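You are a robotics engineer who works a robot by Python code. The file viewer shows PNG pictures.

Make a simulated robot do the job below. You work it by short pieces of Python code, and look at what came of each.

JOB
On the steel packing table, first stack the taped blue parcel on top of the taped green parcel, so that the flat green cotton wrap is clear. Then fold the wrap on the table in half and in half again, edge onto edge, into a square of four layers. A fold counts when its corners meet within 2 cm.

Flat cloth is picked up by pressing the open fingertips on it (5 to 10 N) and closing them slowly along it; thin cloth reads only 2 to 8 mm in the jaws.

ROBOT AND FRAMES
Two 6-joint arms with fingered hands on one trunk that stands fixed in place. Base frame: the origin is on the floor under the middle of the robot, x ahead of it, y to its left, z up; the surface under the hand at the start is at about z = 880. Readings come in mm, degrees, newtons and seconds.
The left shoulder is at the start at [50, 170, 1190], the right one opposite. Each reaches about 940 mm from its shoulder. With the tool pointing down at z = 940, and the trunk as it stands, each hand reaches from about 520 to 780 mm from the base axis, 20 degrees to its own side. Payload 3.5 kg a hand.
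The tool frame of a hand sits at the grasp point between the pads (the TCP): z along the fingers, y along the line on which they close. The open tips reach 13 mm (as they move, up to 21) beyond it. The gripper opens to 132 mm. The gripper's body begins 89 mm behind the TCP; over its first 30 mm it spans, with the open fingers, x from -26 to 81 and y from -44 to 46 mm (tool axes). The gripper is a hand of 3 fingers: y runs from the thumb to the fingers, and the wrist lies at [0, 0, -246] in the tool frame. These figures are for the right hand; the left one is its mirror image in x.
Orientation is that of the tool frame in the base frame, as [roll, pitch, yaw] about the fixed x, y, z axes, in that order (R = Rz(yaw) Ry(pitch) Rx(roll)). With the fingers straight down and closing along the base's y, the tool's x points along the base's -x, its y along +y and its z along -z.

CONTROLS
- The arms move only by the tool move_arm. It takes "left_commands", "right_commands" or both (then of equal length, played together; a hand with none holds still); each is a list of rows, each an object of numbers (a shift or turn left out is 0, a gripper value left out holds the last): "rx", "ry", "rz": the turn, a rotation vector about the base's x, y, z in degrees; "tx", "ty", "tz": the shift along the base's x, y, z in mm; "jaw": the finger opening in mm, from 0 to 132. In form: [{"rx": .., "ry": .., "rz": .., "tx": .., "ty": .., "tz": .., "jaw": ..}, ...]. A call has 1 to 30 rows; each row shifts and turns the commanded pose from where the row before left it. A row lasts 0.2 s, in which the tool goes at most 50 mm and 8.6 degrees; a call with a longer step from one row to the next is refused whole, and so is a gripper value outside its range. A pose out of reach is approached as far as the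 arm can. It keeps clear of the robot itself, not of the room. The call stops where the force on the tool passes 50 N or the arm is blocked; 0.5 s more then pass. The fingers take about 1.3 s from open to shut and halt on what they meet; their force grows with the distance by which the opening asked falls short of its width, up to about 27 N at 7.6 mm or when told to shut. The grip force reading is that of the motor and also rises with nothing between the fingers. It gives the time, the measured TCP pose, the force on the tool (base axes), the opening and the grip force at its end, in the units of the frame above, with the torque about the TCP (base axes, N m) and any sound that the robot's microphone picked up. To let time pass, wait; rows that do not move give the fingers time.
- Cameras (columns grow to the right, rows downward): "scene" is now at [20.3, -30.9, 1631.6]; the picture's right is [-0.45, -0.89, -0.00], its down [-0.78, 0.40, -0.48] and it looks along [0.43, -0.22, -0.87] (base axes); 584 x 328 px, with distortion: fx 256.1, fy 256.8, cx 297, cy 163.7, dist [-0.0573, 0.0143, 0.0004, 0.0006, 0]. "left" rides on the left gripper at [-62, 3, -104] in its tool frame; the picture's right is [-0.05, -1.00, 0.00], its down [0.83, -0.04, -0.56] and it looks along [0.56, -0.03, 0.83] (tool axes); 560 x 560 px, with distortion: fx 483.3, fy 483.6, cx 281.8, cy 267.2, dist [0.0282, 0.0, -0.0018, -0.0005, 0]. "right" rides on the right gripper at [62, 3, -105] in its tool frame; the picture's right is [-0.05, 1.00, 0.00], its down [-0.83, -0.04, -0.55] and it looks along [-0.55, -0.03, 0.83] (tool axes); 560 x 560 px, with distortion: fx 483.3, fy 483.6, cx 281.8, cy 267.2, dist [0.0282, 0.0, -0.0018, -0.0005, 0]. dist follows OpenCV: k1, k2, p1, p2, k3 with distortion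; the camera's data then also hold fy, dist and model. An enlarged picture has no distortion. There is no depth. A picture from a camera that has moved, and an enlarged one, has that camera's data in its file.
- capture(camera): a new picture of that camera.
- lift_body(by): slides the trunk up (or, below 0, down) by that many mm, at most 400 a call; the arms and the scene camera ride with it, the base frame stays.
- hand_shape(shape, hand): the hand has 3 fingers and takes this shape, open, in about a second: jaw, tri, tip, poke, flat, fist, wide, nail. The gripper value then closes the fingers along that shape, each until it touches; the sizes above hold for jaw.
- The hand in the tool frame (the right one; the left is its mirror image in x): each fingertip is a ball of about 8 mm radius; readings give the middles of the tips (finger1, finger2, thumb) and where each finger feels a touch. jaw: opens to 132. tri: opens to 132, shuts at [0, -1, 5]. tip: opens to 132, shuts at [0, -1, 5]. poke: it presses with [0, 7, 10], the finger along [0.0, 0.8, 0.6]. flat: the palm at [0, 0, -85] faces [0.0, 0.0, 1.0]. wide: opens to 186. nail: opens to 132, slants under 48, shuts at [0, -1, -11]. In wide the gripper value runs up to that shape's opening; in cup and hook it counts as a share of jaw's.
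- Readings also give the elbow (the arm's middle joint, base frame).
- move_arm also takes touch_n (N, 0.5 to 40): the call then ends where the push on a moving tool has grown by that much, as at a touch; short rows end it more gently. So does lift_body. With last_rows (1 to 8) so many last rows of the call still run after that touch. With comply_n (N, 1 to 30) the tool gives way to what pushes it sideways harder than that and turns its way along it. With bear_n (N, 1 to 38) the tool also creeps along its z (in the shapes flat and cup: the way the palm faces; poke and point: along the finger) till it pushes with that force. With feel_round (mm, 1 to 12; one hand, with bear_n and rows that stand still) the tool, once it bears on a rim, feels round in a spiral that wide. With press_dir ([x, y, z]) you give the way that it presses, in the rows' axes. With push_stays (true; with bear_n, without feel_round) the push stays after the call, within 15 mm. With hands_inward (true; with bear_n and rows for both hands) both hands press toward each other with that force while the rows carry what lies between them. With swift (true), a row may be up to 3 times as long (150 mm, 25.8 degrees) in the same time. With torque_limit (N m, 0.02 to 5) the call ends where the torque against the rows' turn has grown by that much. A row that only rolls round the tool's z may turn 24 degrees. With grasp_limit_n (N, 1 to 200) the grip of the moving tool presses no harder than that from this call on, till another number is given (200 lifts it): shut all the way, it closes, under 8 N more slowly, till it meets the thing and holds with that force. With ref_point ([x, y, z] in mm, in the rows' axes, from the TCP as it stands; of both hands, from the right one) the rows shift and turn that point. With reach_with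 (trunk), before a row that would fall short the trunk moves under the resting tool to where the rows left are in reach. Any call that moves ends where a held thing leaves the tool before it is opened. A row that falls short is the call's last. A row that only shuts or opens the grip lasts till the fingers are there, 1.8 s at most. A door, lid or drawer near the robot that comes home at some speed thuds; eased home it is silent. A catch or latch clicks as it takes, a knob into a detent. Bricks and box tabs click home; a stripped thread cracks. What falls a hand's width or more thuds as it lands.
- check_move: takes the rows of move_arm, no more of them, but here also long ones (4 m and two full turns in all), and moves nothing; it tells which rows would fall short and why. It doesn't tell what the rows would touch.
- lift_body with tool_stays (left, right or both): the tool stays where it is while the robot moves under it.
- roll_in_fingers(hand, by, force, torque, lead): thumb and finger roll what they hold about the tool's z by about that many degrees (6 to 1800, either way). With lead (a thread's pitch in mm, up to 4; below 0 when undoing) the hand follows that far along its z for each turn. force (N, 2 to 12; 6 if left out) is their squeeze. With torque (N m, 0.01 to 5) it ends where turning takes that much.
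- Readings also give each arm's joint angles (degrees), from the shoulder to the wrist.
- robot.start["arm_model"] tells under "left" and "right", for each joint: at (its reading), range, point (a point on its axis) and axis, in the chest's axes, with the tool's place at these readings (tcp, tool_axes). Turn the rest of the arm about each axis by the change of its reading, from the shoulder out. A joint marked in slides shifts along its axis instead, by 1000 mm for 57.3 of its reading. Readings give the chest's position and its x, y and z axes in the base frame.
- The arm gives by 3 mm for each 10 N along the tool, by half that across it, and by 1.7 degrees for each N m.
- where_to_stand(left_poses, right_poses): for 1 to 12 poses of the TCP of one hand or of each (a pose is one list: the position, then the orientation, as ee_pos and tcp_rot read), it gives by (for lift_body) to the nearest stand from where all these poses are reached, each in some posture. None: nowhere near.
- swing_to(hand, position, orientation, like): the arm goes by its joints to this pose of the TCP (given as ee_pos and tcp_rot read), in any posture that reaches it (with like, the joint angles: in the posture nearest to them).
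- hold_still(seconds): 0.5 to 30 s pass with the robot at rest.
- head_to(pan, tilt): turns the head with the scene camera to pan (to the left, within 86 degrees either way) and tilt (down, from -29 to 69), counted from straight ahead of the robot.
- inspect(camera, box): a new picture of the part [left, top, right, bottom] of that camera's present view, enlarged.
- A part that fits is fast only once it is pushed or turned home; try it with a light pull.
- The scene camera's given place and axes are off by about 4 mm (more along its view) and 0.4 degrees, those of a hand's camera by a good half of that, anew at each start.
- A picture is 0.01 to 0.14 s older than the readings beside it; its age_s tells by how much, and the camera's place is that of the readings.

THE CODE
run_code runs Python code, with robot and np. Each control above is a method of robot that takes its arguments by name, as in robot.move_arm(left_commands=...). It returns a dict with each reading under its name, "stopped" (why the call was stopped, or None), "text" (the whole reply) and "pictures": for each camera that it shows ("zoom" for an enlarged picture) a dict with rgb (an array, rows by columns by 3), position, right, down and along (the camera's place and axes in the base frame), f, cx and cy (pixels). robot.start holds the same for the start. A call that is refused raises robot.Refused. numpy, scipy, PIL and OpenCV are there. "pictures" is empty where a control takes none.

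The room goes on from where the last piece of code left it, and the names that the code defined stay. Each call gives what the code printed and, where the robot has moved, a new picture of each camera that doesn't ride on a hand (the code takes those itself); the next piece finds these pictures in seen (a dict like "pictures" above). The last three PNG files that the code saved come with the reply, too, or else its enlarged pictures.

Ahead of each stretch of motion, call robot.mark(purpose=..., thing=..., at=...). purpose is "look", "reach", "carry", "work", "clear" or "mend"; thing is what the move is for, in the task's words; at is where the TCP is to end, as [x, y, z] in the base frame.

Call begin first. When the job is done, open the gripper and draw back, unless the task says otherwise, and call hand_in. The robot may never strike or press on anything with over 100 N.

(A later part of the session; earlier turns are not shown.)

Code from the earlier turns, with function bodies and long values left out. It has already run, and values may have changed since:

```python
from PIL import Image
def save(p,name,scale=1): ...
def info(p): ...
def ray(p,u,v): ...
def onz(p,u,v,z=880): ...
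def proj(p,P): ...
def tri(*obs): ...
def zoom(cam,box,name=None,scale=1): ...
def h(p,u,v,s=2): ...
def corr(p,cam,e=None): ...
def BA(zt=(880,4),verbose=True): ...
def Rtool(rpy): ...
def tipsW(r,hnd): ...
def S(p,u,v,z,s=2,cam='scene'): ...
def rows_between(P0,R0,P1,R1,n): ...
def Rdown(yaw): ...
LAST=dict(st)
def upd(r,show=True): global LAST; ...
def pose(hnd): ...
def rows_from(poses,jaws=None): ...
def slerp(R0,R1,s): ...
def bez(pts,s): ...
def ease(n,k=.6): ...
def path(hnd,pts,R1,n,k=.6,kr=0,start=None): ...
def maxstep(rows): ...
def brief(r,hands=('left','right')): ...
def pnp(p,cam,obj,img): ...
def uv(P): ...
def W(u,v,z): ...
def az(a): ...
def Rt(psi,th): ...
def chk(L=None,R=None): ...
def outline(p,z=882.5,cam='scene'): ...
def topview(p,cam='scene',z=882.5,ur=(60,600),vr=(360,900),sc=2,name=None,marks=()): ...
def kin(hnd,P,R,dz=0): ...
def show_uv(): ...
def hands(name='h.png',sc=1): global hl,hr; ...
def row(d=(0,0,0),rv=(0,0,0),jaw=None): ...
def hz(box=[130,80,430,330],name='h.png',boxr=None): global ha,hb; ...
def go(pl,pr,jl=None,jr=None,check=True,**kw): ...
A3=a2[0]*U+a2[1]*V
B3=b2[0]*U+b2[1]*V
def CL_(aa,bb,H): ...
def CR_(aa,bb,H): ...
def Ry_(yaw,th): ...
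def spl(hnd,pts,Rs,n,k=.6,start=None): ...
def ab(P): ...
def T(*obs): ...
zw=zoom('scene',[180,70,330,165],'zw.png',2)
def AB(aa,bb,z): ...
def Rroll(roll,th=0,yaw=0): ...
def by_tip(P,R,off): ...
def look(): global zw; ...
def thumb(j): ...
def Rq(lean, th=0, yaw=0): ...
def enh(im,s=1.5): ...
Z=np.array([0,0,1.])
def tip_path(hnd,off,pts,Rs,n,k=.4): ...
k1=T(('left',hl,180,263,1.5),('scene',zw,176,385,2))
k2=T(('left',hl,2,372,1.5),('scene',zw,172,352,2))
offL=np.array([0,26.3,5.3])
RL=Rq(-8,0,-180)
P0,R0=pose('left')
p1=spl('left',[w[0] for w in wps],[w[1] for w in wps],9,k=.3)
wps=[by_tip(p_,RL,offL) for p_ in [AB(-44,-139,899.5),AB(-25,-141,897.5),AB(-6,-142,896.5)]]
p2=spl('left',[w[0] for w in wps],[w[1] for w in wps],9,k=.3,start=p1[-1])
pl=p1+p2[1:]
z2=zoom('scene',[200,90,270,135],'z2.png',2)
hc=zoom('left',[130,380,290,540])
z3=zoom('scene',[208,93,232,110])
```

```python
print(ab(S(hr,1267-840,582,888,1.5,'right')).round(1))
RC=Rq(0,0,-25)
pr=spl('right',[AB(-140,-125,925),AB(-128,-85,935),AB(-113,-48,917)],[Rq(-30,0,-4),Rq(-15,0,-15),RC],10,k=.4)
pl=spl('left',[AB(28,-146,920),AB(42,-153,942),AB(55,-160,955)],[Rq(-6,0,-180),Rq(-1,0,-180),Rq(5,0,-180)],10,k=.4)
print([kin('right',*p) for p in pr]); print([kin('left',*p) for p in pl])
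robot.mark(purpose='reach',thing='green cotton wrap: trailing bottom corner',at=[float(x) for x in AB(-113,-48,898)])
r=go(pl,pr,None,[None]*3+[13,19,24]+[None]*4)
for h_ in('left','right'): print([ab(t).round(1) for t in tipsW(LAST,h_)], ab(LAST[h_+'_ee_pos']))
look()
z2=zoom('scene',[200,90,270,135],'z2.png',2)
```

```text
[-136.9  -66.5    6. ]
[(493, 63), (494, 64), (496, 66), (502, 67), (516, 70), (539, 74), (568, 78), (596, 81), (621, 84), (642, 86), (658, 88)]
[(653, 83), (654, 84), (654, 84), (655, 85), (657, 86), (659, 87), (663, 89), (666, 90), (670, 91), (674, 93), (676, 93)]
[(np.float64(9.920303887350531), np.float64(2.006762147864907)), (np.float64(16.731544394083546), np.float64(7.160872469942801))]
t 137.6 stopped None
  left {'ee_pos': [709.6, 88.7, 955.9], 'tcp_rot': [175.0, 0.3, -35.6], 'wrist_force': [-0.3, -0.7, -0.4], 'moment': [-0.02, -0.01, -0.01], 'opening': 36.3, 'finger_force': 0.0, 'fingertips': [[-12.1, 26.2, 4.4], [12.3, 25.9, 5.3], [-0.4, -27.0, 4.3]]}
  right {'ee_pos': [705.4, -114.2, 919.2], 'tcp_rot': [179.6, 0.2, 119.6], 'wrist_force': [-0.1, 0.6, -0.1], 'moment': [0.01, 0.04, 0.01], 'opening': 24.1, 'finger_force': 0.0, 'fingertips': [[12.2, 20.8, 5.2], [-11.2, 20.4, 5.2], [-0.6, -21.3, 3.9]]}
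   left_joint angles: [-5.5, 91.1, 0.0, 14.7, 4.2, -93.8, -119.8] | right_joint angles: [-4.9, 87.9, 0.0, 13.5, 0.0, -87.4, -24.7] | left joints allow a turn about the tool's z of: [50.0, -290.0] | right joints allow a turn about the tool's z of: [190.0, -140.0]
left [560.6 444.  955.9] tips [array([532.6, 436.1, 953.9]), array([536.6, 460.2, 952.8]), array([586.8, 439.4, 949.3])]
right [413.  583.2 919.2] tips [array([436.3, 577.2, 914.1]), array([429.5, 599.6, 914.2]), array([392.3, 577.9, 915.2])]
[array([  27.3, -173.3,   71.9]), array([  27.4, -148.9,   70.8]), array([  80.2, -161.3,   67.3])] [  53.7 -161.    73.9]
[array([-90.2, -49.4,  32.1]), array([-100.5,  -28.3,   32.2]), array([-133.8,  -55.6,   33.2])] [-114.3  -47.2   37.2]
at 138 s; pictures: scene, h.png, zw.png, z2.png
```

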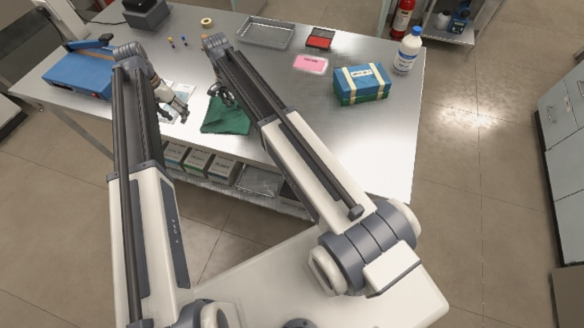

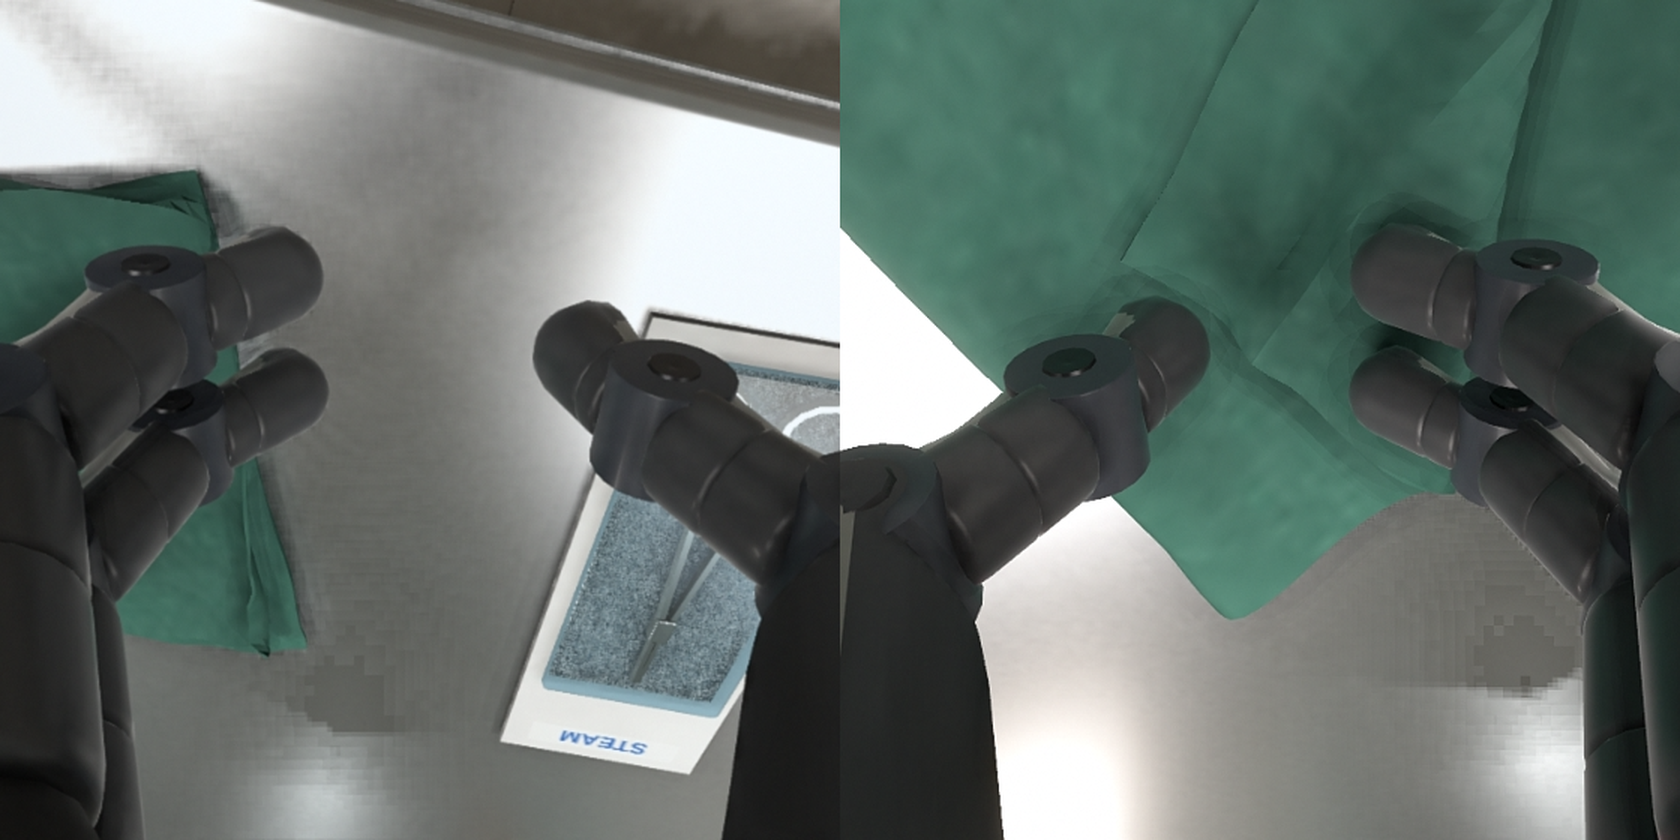

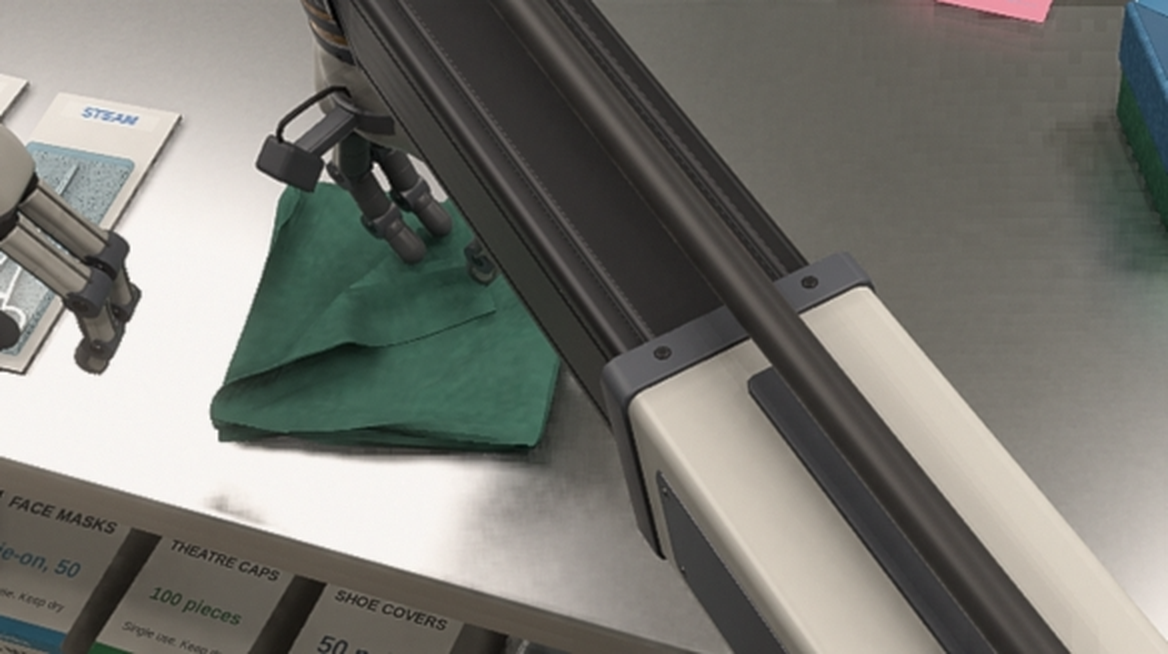

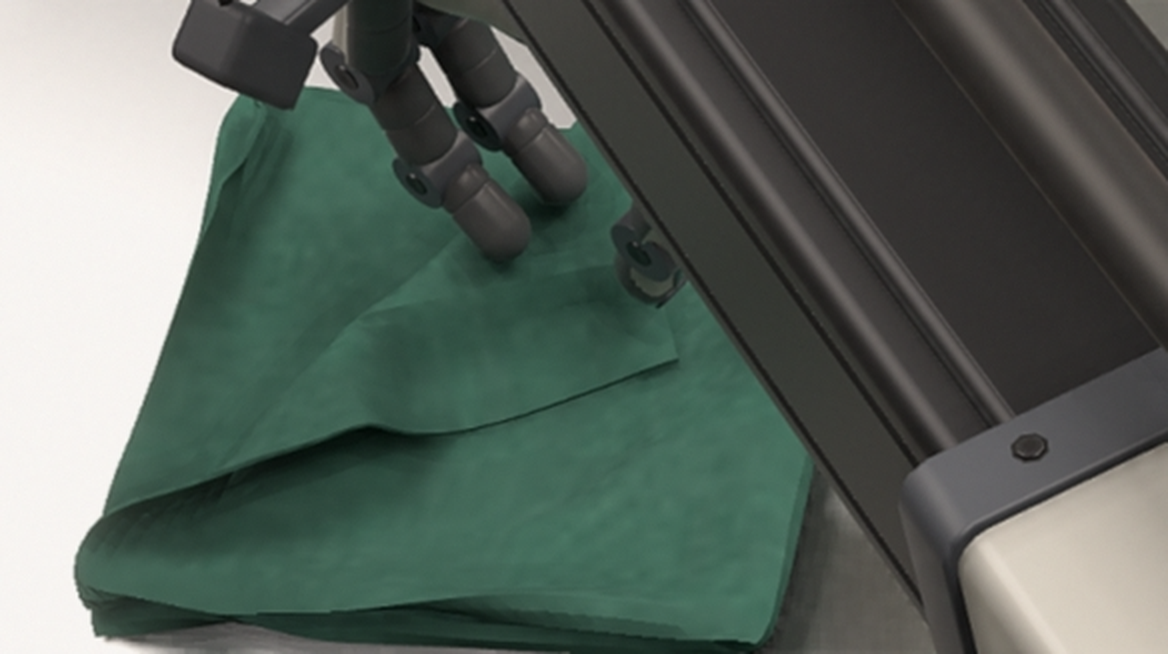

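```python
print('C',T(('right',hr,1122-840,261,1.5),('scene',z2,678,360,2)))
for (x,y,z) in [(1122,261,887),(1256,5,888),(1256,362,890),(1452,490,888),(1500,215,888),(1552,5,888),(1232,618,884),(841,232,884),(1000,390,884)]:
    print('R',(x,y),ab(S(hr,x-840,y,z,1.5,'right')).round(1))
hz([70,90,190,210],'h.png',[140,110,340,310])
hc=zoom('left',[120,350,230,460]); Image.fromarray(enh(hc['rgb'])).save('hc.png')
for (x,y,z) in [(197,171,885),(306,648,884),(268,656,890)]:
    print('L',(x,y),ab(S(hl,x,y,z,1.5,'left')).round(1))
```

```text
C (array([-138.4,  -64.1,    5.2]), [1.3, 1.3])
R (1122, 261) [-139.3  -62.9    5. ]
R (1256, 5) [-94.9 -89.2   6. ]
R (1256, 362) [-126.1  -31.6    8. ]
R (1452, 490) [-102.1   23.5    6. ]
R (1500, 215) [-70.8 -37.    6. ]
R (1552, 5) [-52.9 -66.5   6. ]
R (1232, 618) [-174.4   42.9    2. ]
R (841, 232) [-185.2  -92.6    2. ]
R (1000, 390) [-182.1  -49.3    2. ]
L (197, 171) [  -8.9 -166.7    3. ]
L (306, 648) [10.7 12.7  2. ]
L (268, 656) [-2.3 11.7  8. ]
at 138 s; pictures: h.png, hc.png
```

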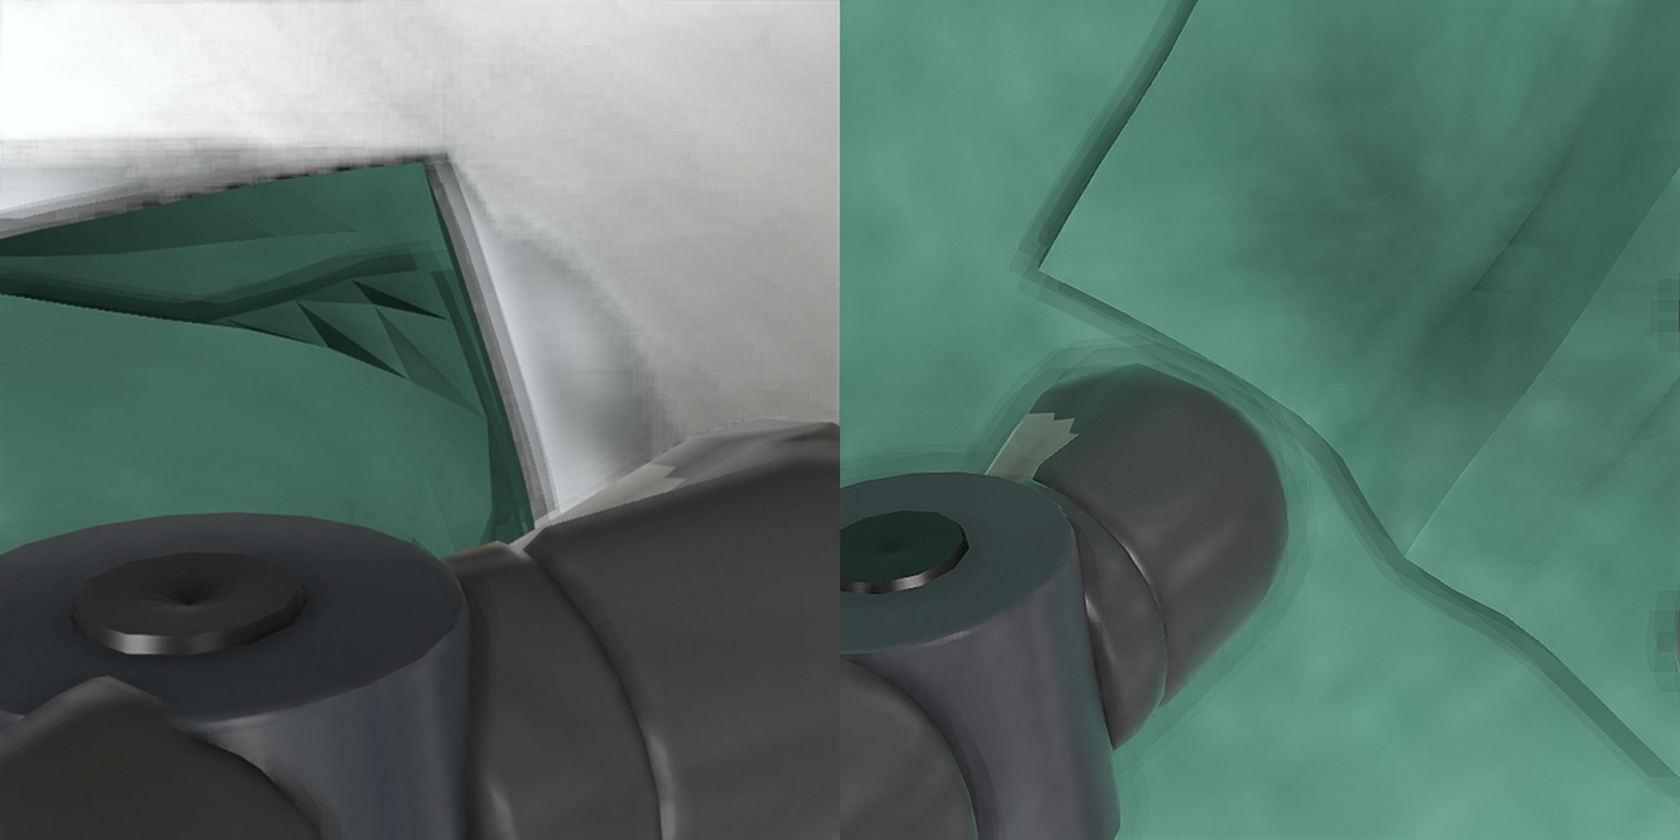

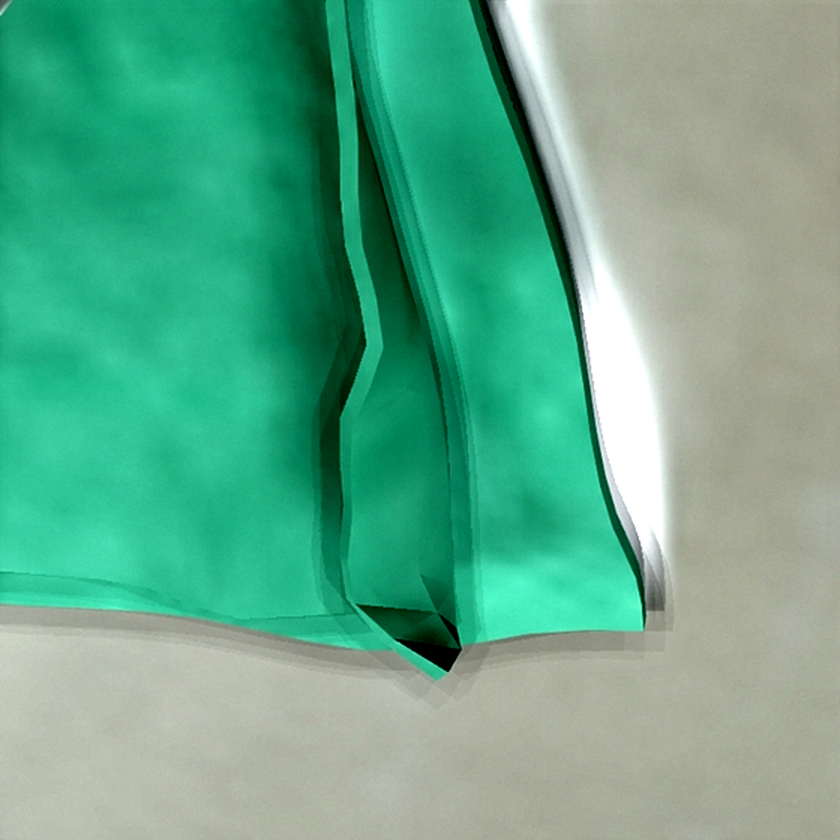

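```python
D3=A3*np.cos(np.radians(25))+B3*np.sin(np.radians(25))
robot.mark(purpose='reach',thing='green cotton wrap: trailing bottom corner',at=[float(x) for x in AB(-98,-45,895)])
s_=A3*2.2-B3*4.5
rows=[row(s_*.5-Z*6),row(s_*.35-Z*5),row(s_*.15-Z*3),row(),row(),row()]+[row(D3*2.2,jaw=j) for j in (20.5,17,13.5,10,6.5,3.2,0)]+[row(jaw=0)]
r=brief(robot.move_arm(right_commands=rows,bear_n=6,grasp_limit_n=13),('right',))
for h_ in('right',): print([ab(t).round(1) for t in tipsW(LAST,h_)], ab(LAST[h_+'_ee_pos']))
look()
z2=zoom('scene',[200,90,270,135],'z2.png',2)
```

```text
t 140.6 stopped None
  right {'ee_pos': [716.6, -101.9, 895.2], 'tcp_rot': [179.6, 0.2, 119.8], 'wrist_force': [-1.5, -0.4, 6.9], 'moment': [-0.05, 0.03, 0.01], 'opening': 6.5, 'finger_force': 12.7, 'fingertips': [[12.3, 4.8, 2.6], [-11.8, 6.7, 3.7], [0.0, -7.4, 1.3]]}
   left_joint angles: [-5.5, 91.1, 0.0, 14.7, 4.1, -93.8, -119.8] | right_joint angles: [-5.9, 85.9, 0.0, 14.3, 0.0, -85.4, -23.9] | right joints allow a turn about the tool's z of: [190.0, -140.0]
[array([-88.2, -54.3,  10.6]), array([-96.6, -31.6,   9.6]), array([-104.5,  -48.2,   11.8])] [-97.8 -45.1  13.2]
at 141 s; pictures: scene, h.png, zw.png, z2.png
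```

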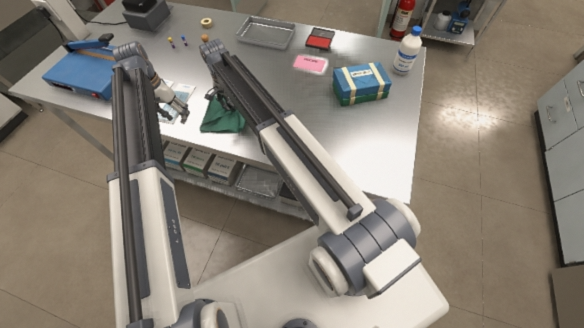

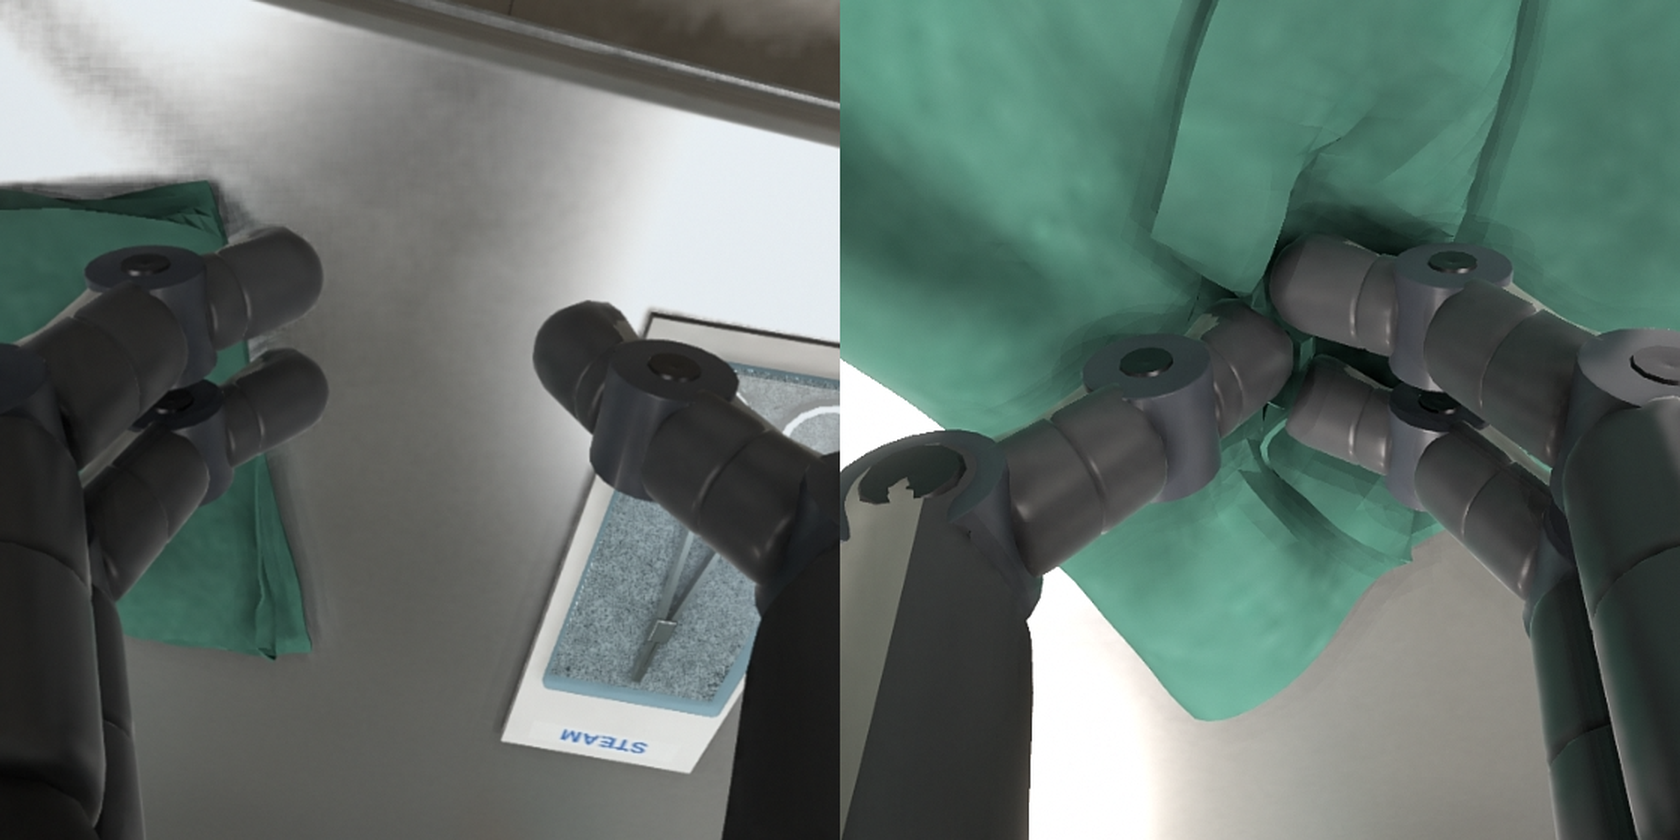

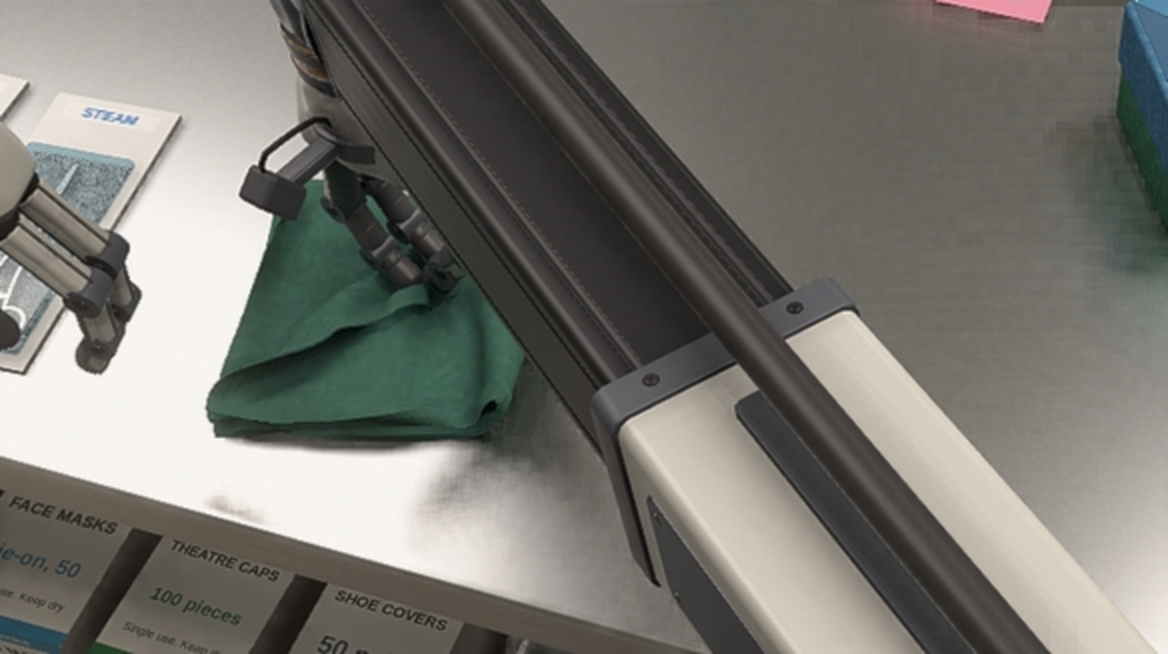

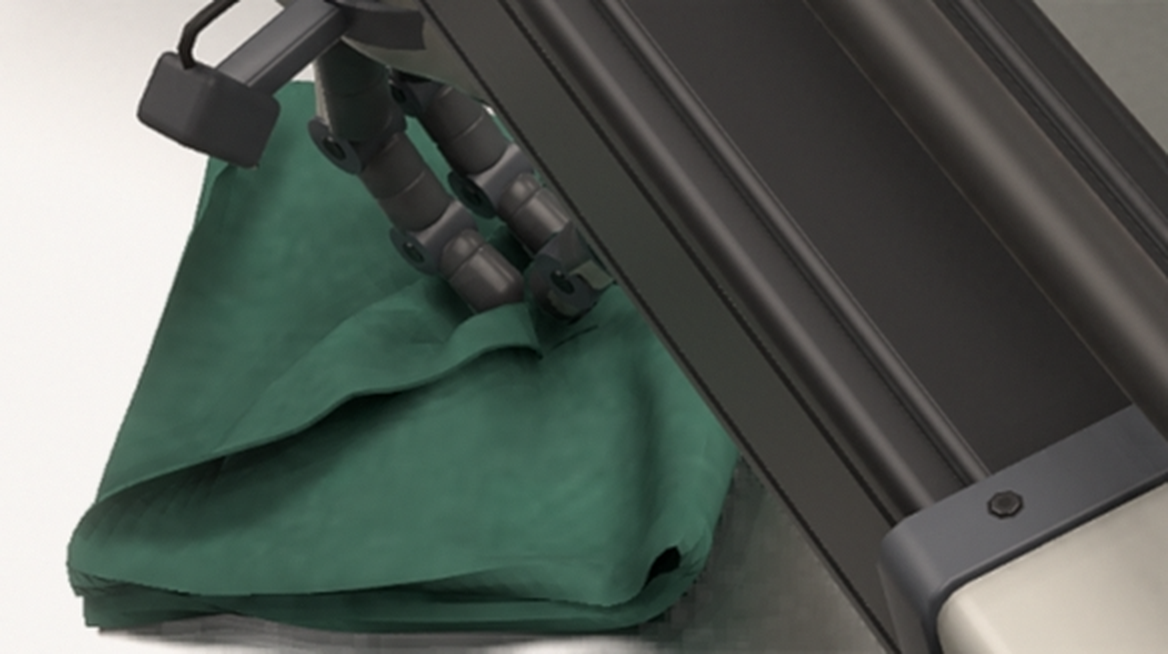

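```python
hb=zoom('right',[170,120,410,400]); Image.fromarray(enh(hb['rgb'],2)).save('hb.png')
z3=zoom('scene',[222,100,256,135],'z3.png',2)
print('C',T(('right',hr,1152-840,235,1.5),('scene',z2,542,357,2)))
for (x,y,z) in [(1410,560,886),(1205,719,884),(1060,570,884),(945,430,884),(841,358,884)]:
    print('R',(x,y),ab(S(hr,x-840,y,z,1.5,'right')).round(1))
for (x,y,z) in [(630,622,884),(690,580,886),(738,460,886),(680,548,900),(85,625,884),(70,560,892)]:
    print('S2',(x,y),ab(S(z2,x,y,z)).round(1))
```

```text
C (array([-105.2,  -73.4,   10.7]), [0.4, 0.4])
R (1410, 560) [-98.1  17.9   4. ]
R (1205, 719) [-169.2   50.5    2. ]
R (1060, 570) [-169.1  -14.1    2. ]
R (945, 430) [-165.1  -56.     2. ]
R (841, 358) [-170.5  -77.1    2. ]
S2 (630, 622) [-145.9 -147.     2. ]
S2 (690, 580) [-158.4 -133.6    4. ]
S2 (738, 460) [-161.2  -94.7    4. ]
S2 (680, 548) [-158.8 -134.2   18. ]
S2 (85, 625) [ -10.1 -166.8    2. ]
S2 (70, 560) [  -4.4 -153.2   10. ]
at 141 s; pictures: hb.png, z3.png
```

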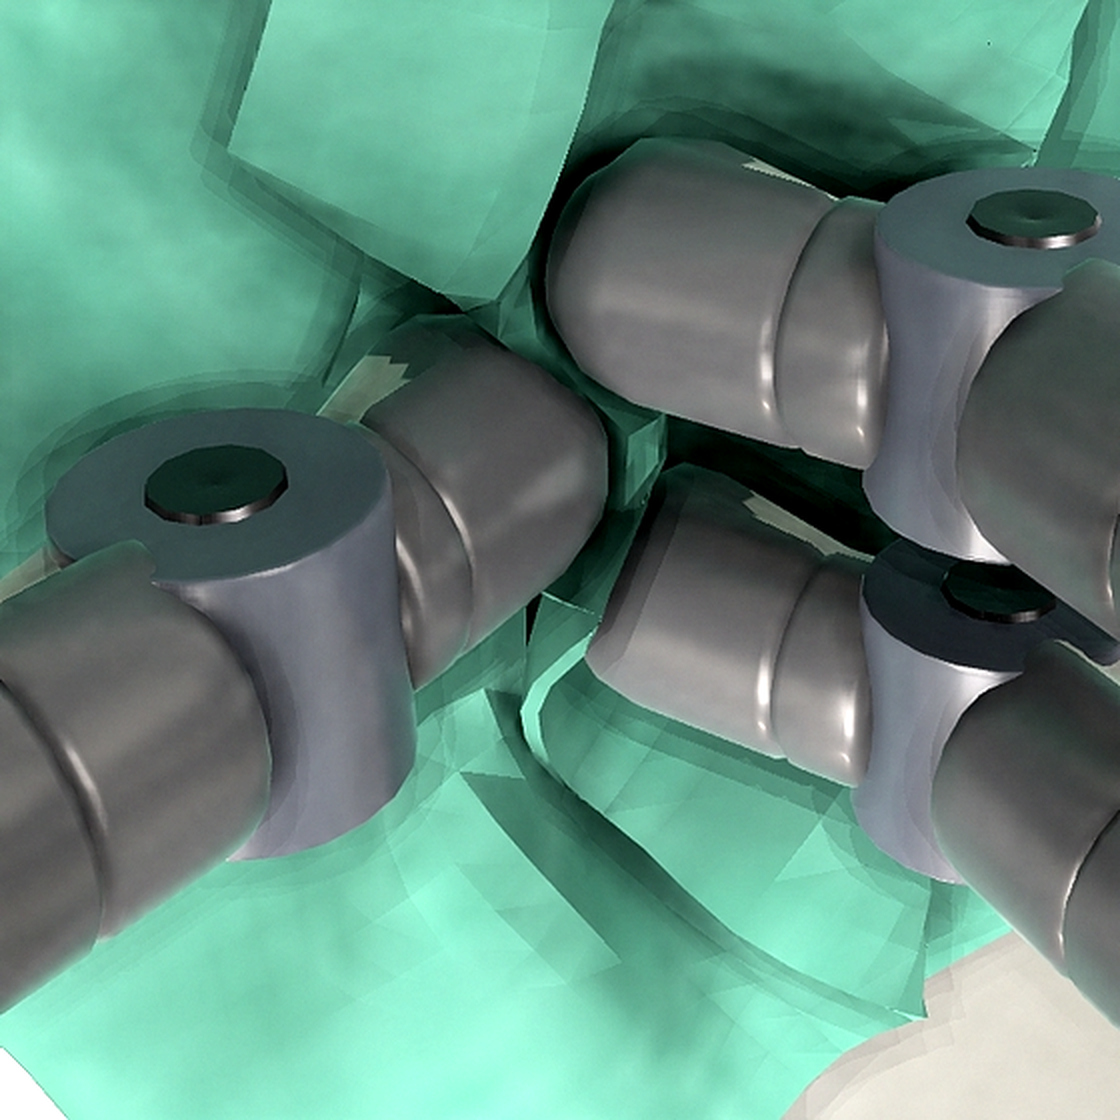

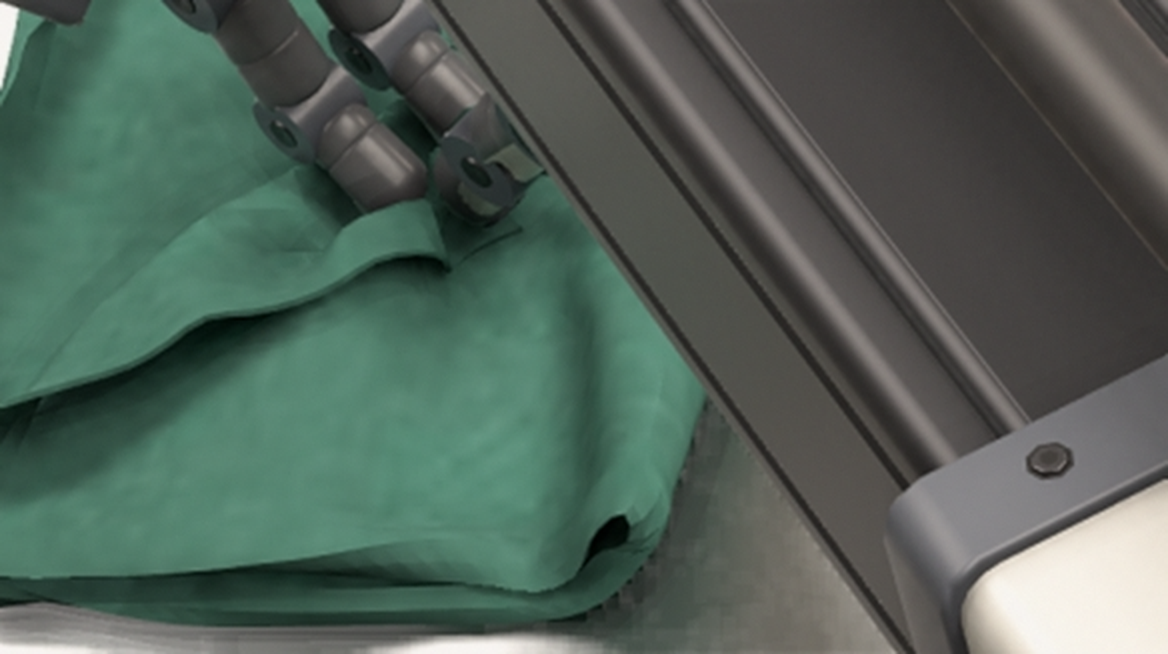

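```python
robot.mark(purpose='work',thing='green cotton wrap: lift the trailing corner',at=[float(x) for x in AB(-100,-45,920)])
pr=path('right',[AB(-100,-46,921)],Rq(-3,0,-25),5,k=.4)
r=go(None,pr)
for h_ in('right',): print([ab(t).round(1) for t in tipsW(LAST,h_)], ab(LAST[h_+'_ee_pos']))
look()
z2=zoom('scene',[200,90,270,135],'z2.png',2)
```

```text
[(np.float64(6.177296213517355), np.float64(0.549330989537268))]
t 141.9 stopped None
  left {'ee_pos': [709.4, 88.3, 956.2], 'tcp_rot': [175.0, 0.3, -35.6], 'wrist_force': [-0.2, 0.0, 0.0], 'moment': [0.02, -0.03, -0.01], 'opening': 36.3, 'finger_force': 0.0, 'fingertips': [[-12.1, 26.2, 4.4], [12.3, 25.9, 5.3], [-0.4, -27.0, 4.3]]}
  right {'ee_pos': [714.7, -102.3, 919.6], 'tcp_rot': [177.5, -1.3, 119.7], 'wrist_force': [0.6, -0.6, -0.5], 'moment': [0.0, 0.0, 0.03], 'opening': 3.7, 'finger_force': 13.2, 'fingertips': [[12.3, 4.8, 2.6], [-11.6, 6.1, 3.8], [-0.3, -6.5, 1.8]]}
   left_joint angles: [-5.6, 91.1, 0.0, 14.6, 4.1, -93.8, -119.8] | right_joint angles: [-5.0, 87.9, 0.0, 13.8, 2.3, -86.1, -24.8] | right joints allow a turn about the tool's z of: [190.0, -140.0]
left [560.2 444.1 956.2] tips [array([532.2, 436.2, 954.2]), array([536.2, 460.3, 953.1]), array([586.3, 439.6, 949.6])]
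right [428.  581.5 919.6] tips [array([436.1, 570.9, 917.5]), array([430.9, 594.2, 915.8]), array([421.7, 580. , 917.5])]
[array([-89.5, -55.6,  35.5]), array([-98.4, -33.4,  33.8]), array([-105.1,  -48.9,   35.5])] [-99.2 -46.5  37.6]
at 142 s; pictures: scene, h.png, zw.png, z2.png
```

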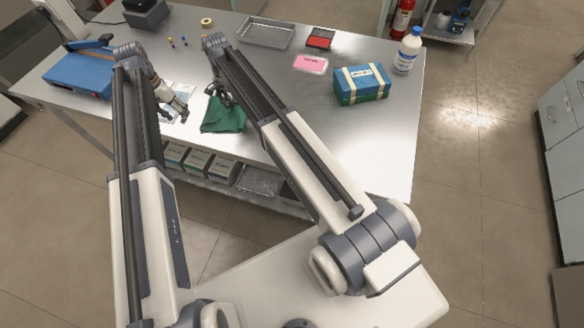

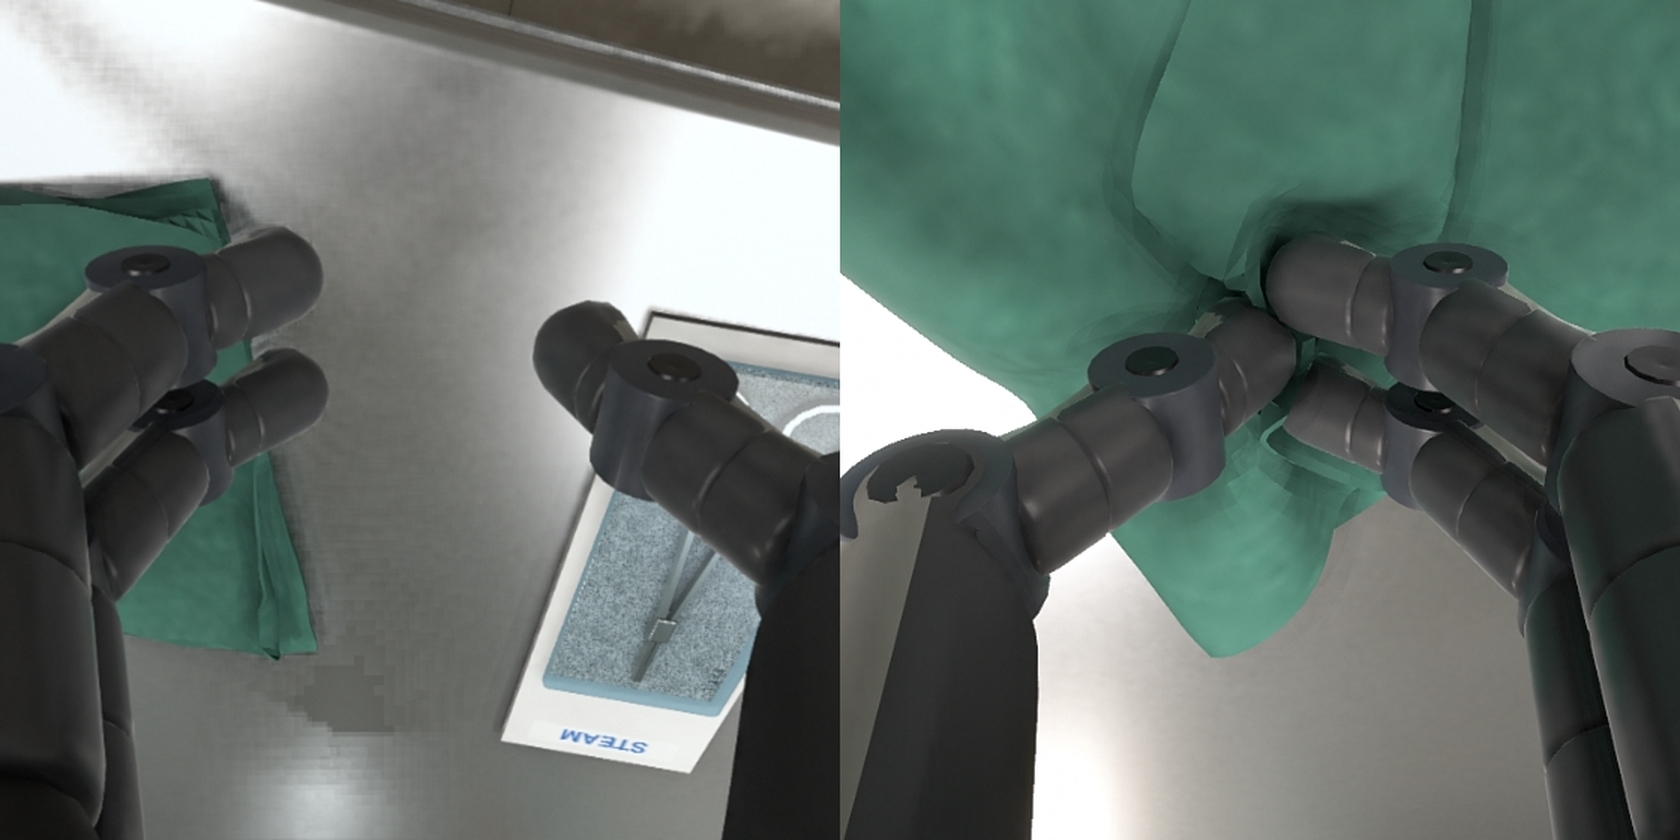

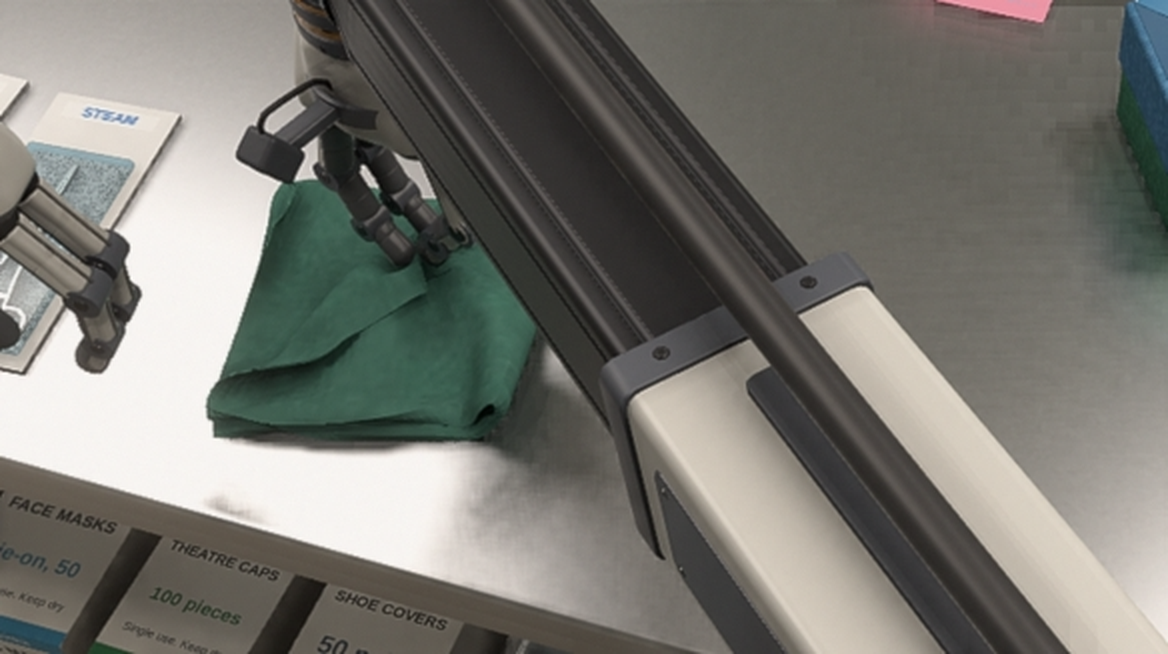

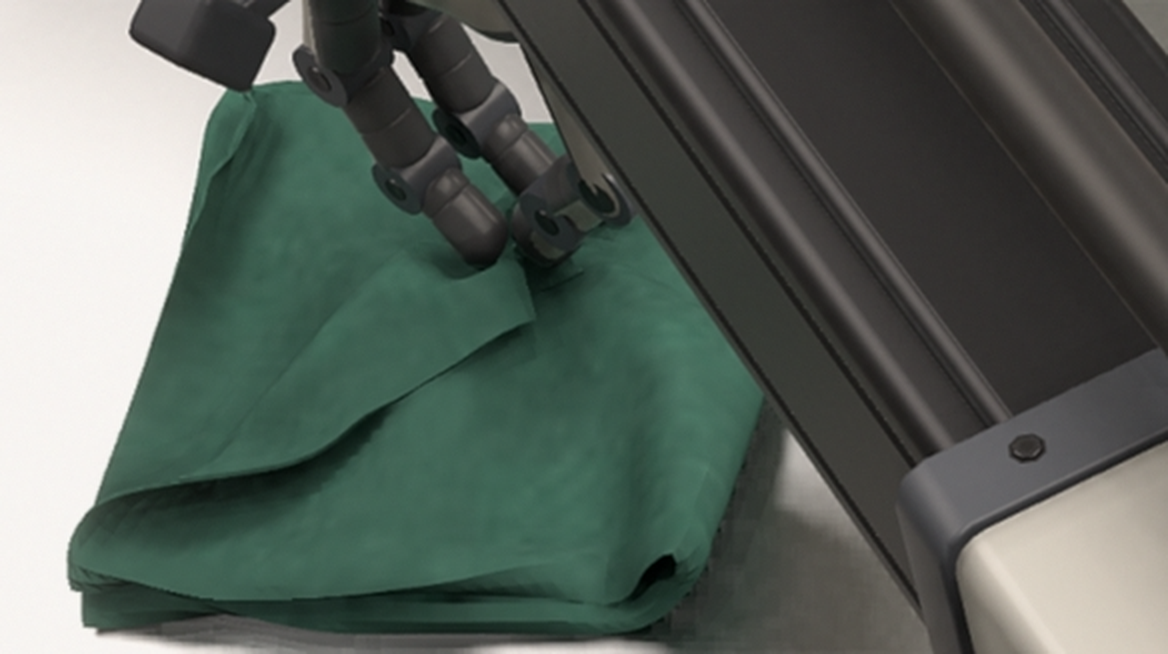

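```python
print('C',T(('right',hr,1165-840,250,1.5),('scene',z2,535,320,2)))
hc=zoom('left',[120,350,230,460]); Image.fromarray(enh(hc['rgb'])).save('hc.png')
for (x,y,z) in [(317,652,884),(277,659,890),(262,645,888),(262,590,892),(258,540,892),(280,600,885)]:
    print('L',(x,y),ab(S(hl,x,y,z,1.5,'left')).round(1))
offF=np.array([-12,15.,5])
for th in (28,32,35):
  for ln in (-12,-18):
    R_=Rq(ln,th,-180); P_,_=by_tip(AB(22,8,895),R_,offF)
    print(th,ln,kin('left',P_,R_),ab(P_-246*R_[:,2]).round(),[ab(P_+R_@np.array(o)).round() for o in ([12,15,5],[0,-15,4],[-17,30,-7])])
```

```text
C (array([-107. ,  -68.7,   23.5]), [3.3, 3.3])
L (317, 652) [14.5 14.9  2. ]
L (277, 659) [ 0.6 13.4  8. ]
L (262, 645) [-5.4  8.8  6. ]
L (262, 590) [ -1.8 -25.9  10. ]
L (258, 540) [ -1.4 -49.6  10. ]
L (280, 600) [  2.  -13.5   3. ]
28 -12 (697, 54) [-11. -99. 238.] [array([20., 29., 24.]), array([50., 18., 26.]), array([ 6., -2., 18.])]
28 -18 (690, 52) [-34. -99. 234.] [array([19., 29., 24.]), array([49., 18., 28.]), array([ 5., -2., 16.])]
32 -12 (684, 50) [  -9. -115.  231.] [array([19., 28., 25.]), array([50., 18., 26.]), array([ 6., -3., 17.])]
32 -18 (677, 47) [ -31. -115.  226.] [array([18., 28., 25.]), array([48., 18., 29.]), array([ 5., -3., 16.])]
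35 -12 (675, 46) [  -8. -126.  224.] [array([19., 28., 26.]), array([50., 17., 27.]), array([ 6., -3., 17.])]
35 -18 (668, 44) [ -29. -126.  220.] [array([18., 28., 26.]), array([48., 17., 30.]), array([ 6., -3., 15.])]
at 142 s; pictures: hc.png
```

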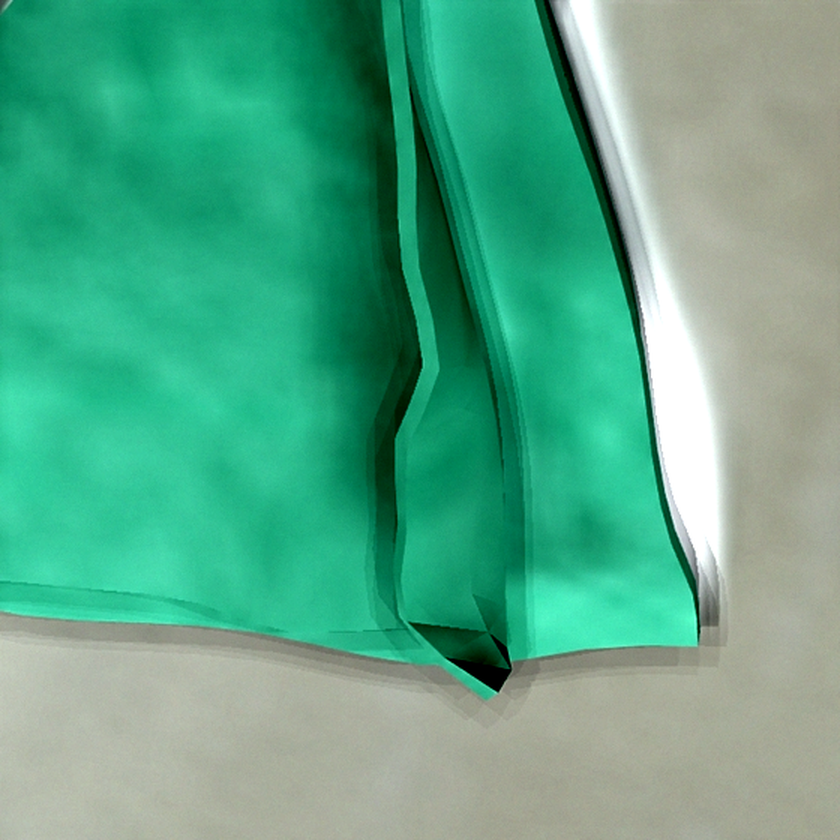

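```python
offT=np.array(LAST['right_fingertips'][2])
Pp,Rp_=by_tip(AB(-114,-54,898),Rq(-30,0,-25),offT)
pr=path('right',[AB(-104,-49,918),Pp],Rp_,10,k=.4,kr=.3)
RS=Rq(-6,29,-180)
wps=[by_tip(AB(15,-130,942),Rq(1,11,-180),offF),by_tip(AB(-10,-80,925),Rq(-4,22,-180),offF),by_tip(AB(-15,-48,903),RS,offF)]
pl=spl('left',[w[0] for w in wps],[w[1] for w in wps],10,k=.4)
print([kin('left',*p) for p in pl]); print([kin('right',*p) for p in pr])
robot.mark(purpose='mend',thing='green cotton wrap: small hem at the far corner',at=[float(x) for x in pl[-1][0]])
r=go(pl,pr,[30,24,18,13]+[None]*6,None)
if r: r=brief(robot.move_arm(right_commands=[row(-Z*2),row(-Z*1),row(),row()],bear_n=4,press_dir=[0,0,-1],push_stays=True))
for h_ in('left','right'): print([ab(t).round(1) for t in tipsW(LAST,h_)], ab(LAST[h_+'_ee_pos']))
look()
```

```text
[(676, 94), (670, 91), (663, 88), (656, 84), (648, 79), (641, 73), (636, 68), (634, 63), (634, 60), (635, 57), (636, 56)]
[(661, 86), (654, 85), (646, 83), (638, 81), (629, 79), (621, 77), (613, 75), (605, 73), (599, 71), (593, 70), (589, 68)]
[(np.float64(21.252039087341974), np.float64(4.574684250066071)), (np.float64(2.905955271672706), np.float64(3.109998358482926))]
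t 144.4 stopped None
  left {'ee_pos': [777.7, -24.9, 913.6], 'tcp_rot': [-173.2, -29.0, -38.5], 'wrist_force': [-0.3, 0.3, -0.4], 'moment': [0.01, 0.02, -0.04], 'opening': 12.6, 'finger_force': 0.0, 'fingertips': [[-11.4, 15.8, 4.6], [12.2, 13.8, 5.4], [-0.3, -16.9, 4.3]]}
  right {'ee_pos': [704.7, -110.3, 902.2], 'tcp_rot': [152.2, -12.2, 122.8], 'wrist_force': [0.2, 1.0, 0.1], 'moment': [0.0, -0.01, 0.01], 'opening': 3.4, 'finger_force': 12.8, 'fingertips': [[12.3, 4.8, 2.6], [-11.6, 6.1, 3.8], [-0.3, -6.5, 1.8]]}
   left_joint angles: [-13.1, 84.5, 0.0, 12.3, 7.1, -55.5, -116.3] | right_joint angles: [4.0, 82.8, 0.0, 9.7, 27.5, -68.3, -40.8] | left joints allow a turn about the tool's z of: [50.0, -280.0] | right joints allow a turn about the tool's z of: [210.0, -130.0]
left [527.3 572.1 913.6] tips [array([511.6, 566.9, 902.4]), array([515.8, 587.5, 913.4]), array([544.6, 571.2, 911.5])]
right [415.3 579.9 902.2] tips [array([423.2, 569.4, 904.7]), array([419.8, 592.5, 899.2]), array([410.6, 578.2, 897.6])]
t 145.5 stopped None
  left {'ee_pos': [777.3, -24.8, 913.7], 'tcp_rot': [-173.2, -29.0, -38.5], 'wrist_force': [0.0, 0.1, 0.7], 'moment': [0.02, 0.01, 0.02], 'opening': 12.6, 'finger_force': 0.1, 'fingertips': [[-11.4, 15.8, 4.6], [12.2, 13.8, 5.4], [-0.3, -16.9, 4.3]]}
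  right {'ee_pos': [704.5, -110.0, 897.4], 'tcp_rot': [152.1, -12.2, 122.8], 'wrist_force': [0.4, 1.2, 4.4], 'moment': [-0.05, 0.01, -0.03], 'opening': 2.9, 'finger_force': 13.3, 'fingertips': [[12.3, 4.8, 2.6], [-12.4, 6.3, 4.2], [-0.3, -6.5, 1.8]]}
   left_mean force: [-0.15, -0.19, -0.2] | left_joint angles: [-13.1, 84.5, 0.0, 12.3, 7.1, -55.5, -116.3] | right_mean force: [-0.17, -0.12, 5.01] | right_still pressing with: 4 | right_joint angles: [4.0, 82.4, 0.0, 9.7, 27.5, -67.9, -41.0] | right joints allow a turn about the tool's z of: [210.0, -130.0]
[array([-14.5, -47.9,  20.5]), array([-13.6, -26.9,  31.5]), array([ 17.5, -38.4,  29.6])] [  0.2 -40.2  31.7]
[array([-101.8,  -59.5,   17.9]), array([-108.8,  -36.4,   12. ]), array([-115.7,  -52.8,   10.8])] [-111.4  -50.3   15.4]
at 146 s; pictures: scene, h.png, zw.png
```

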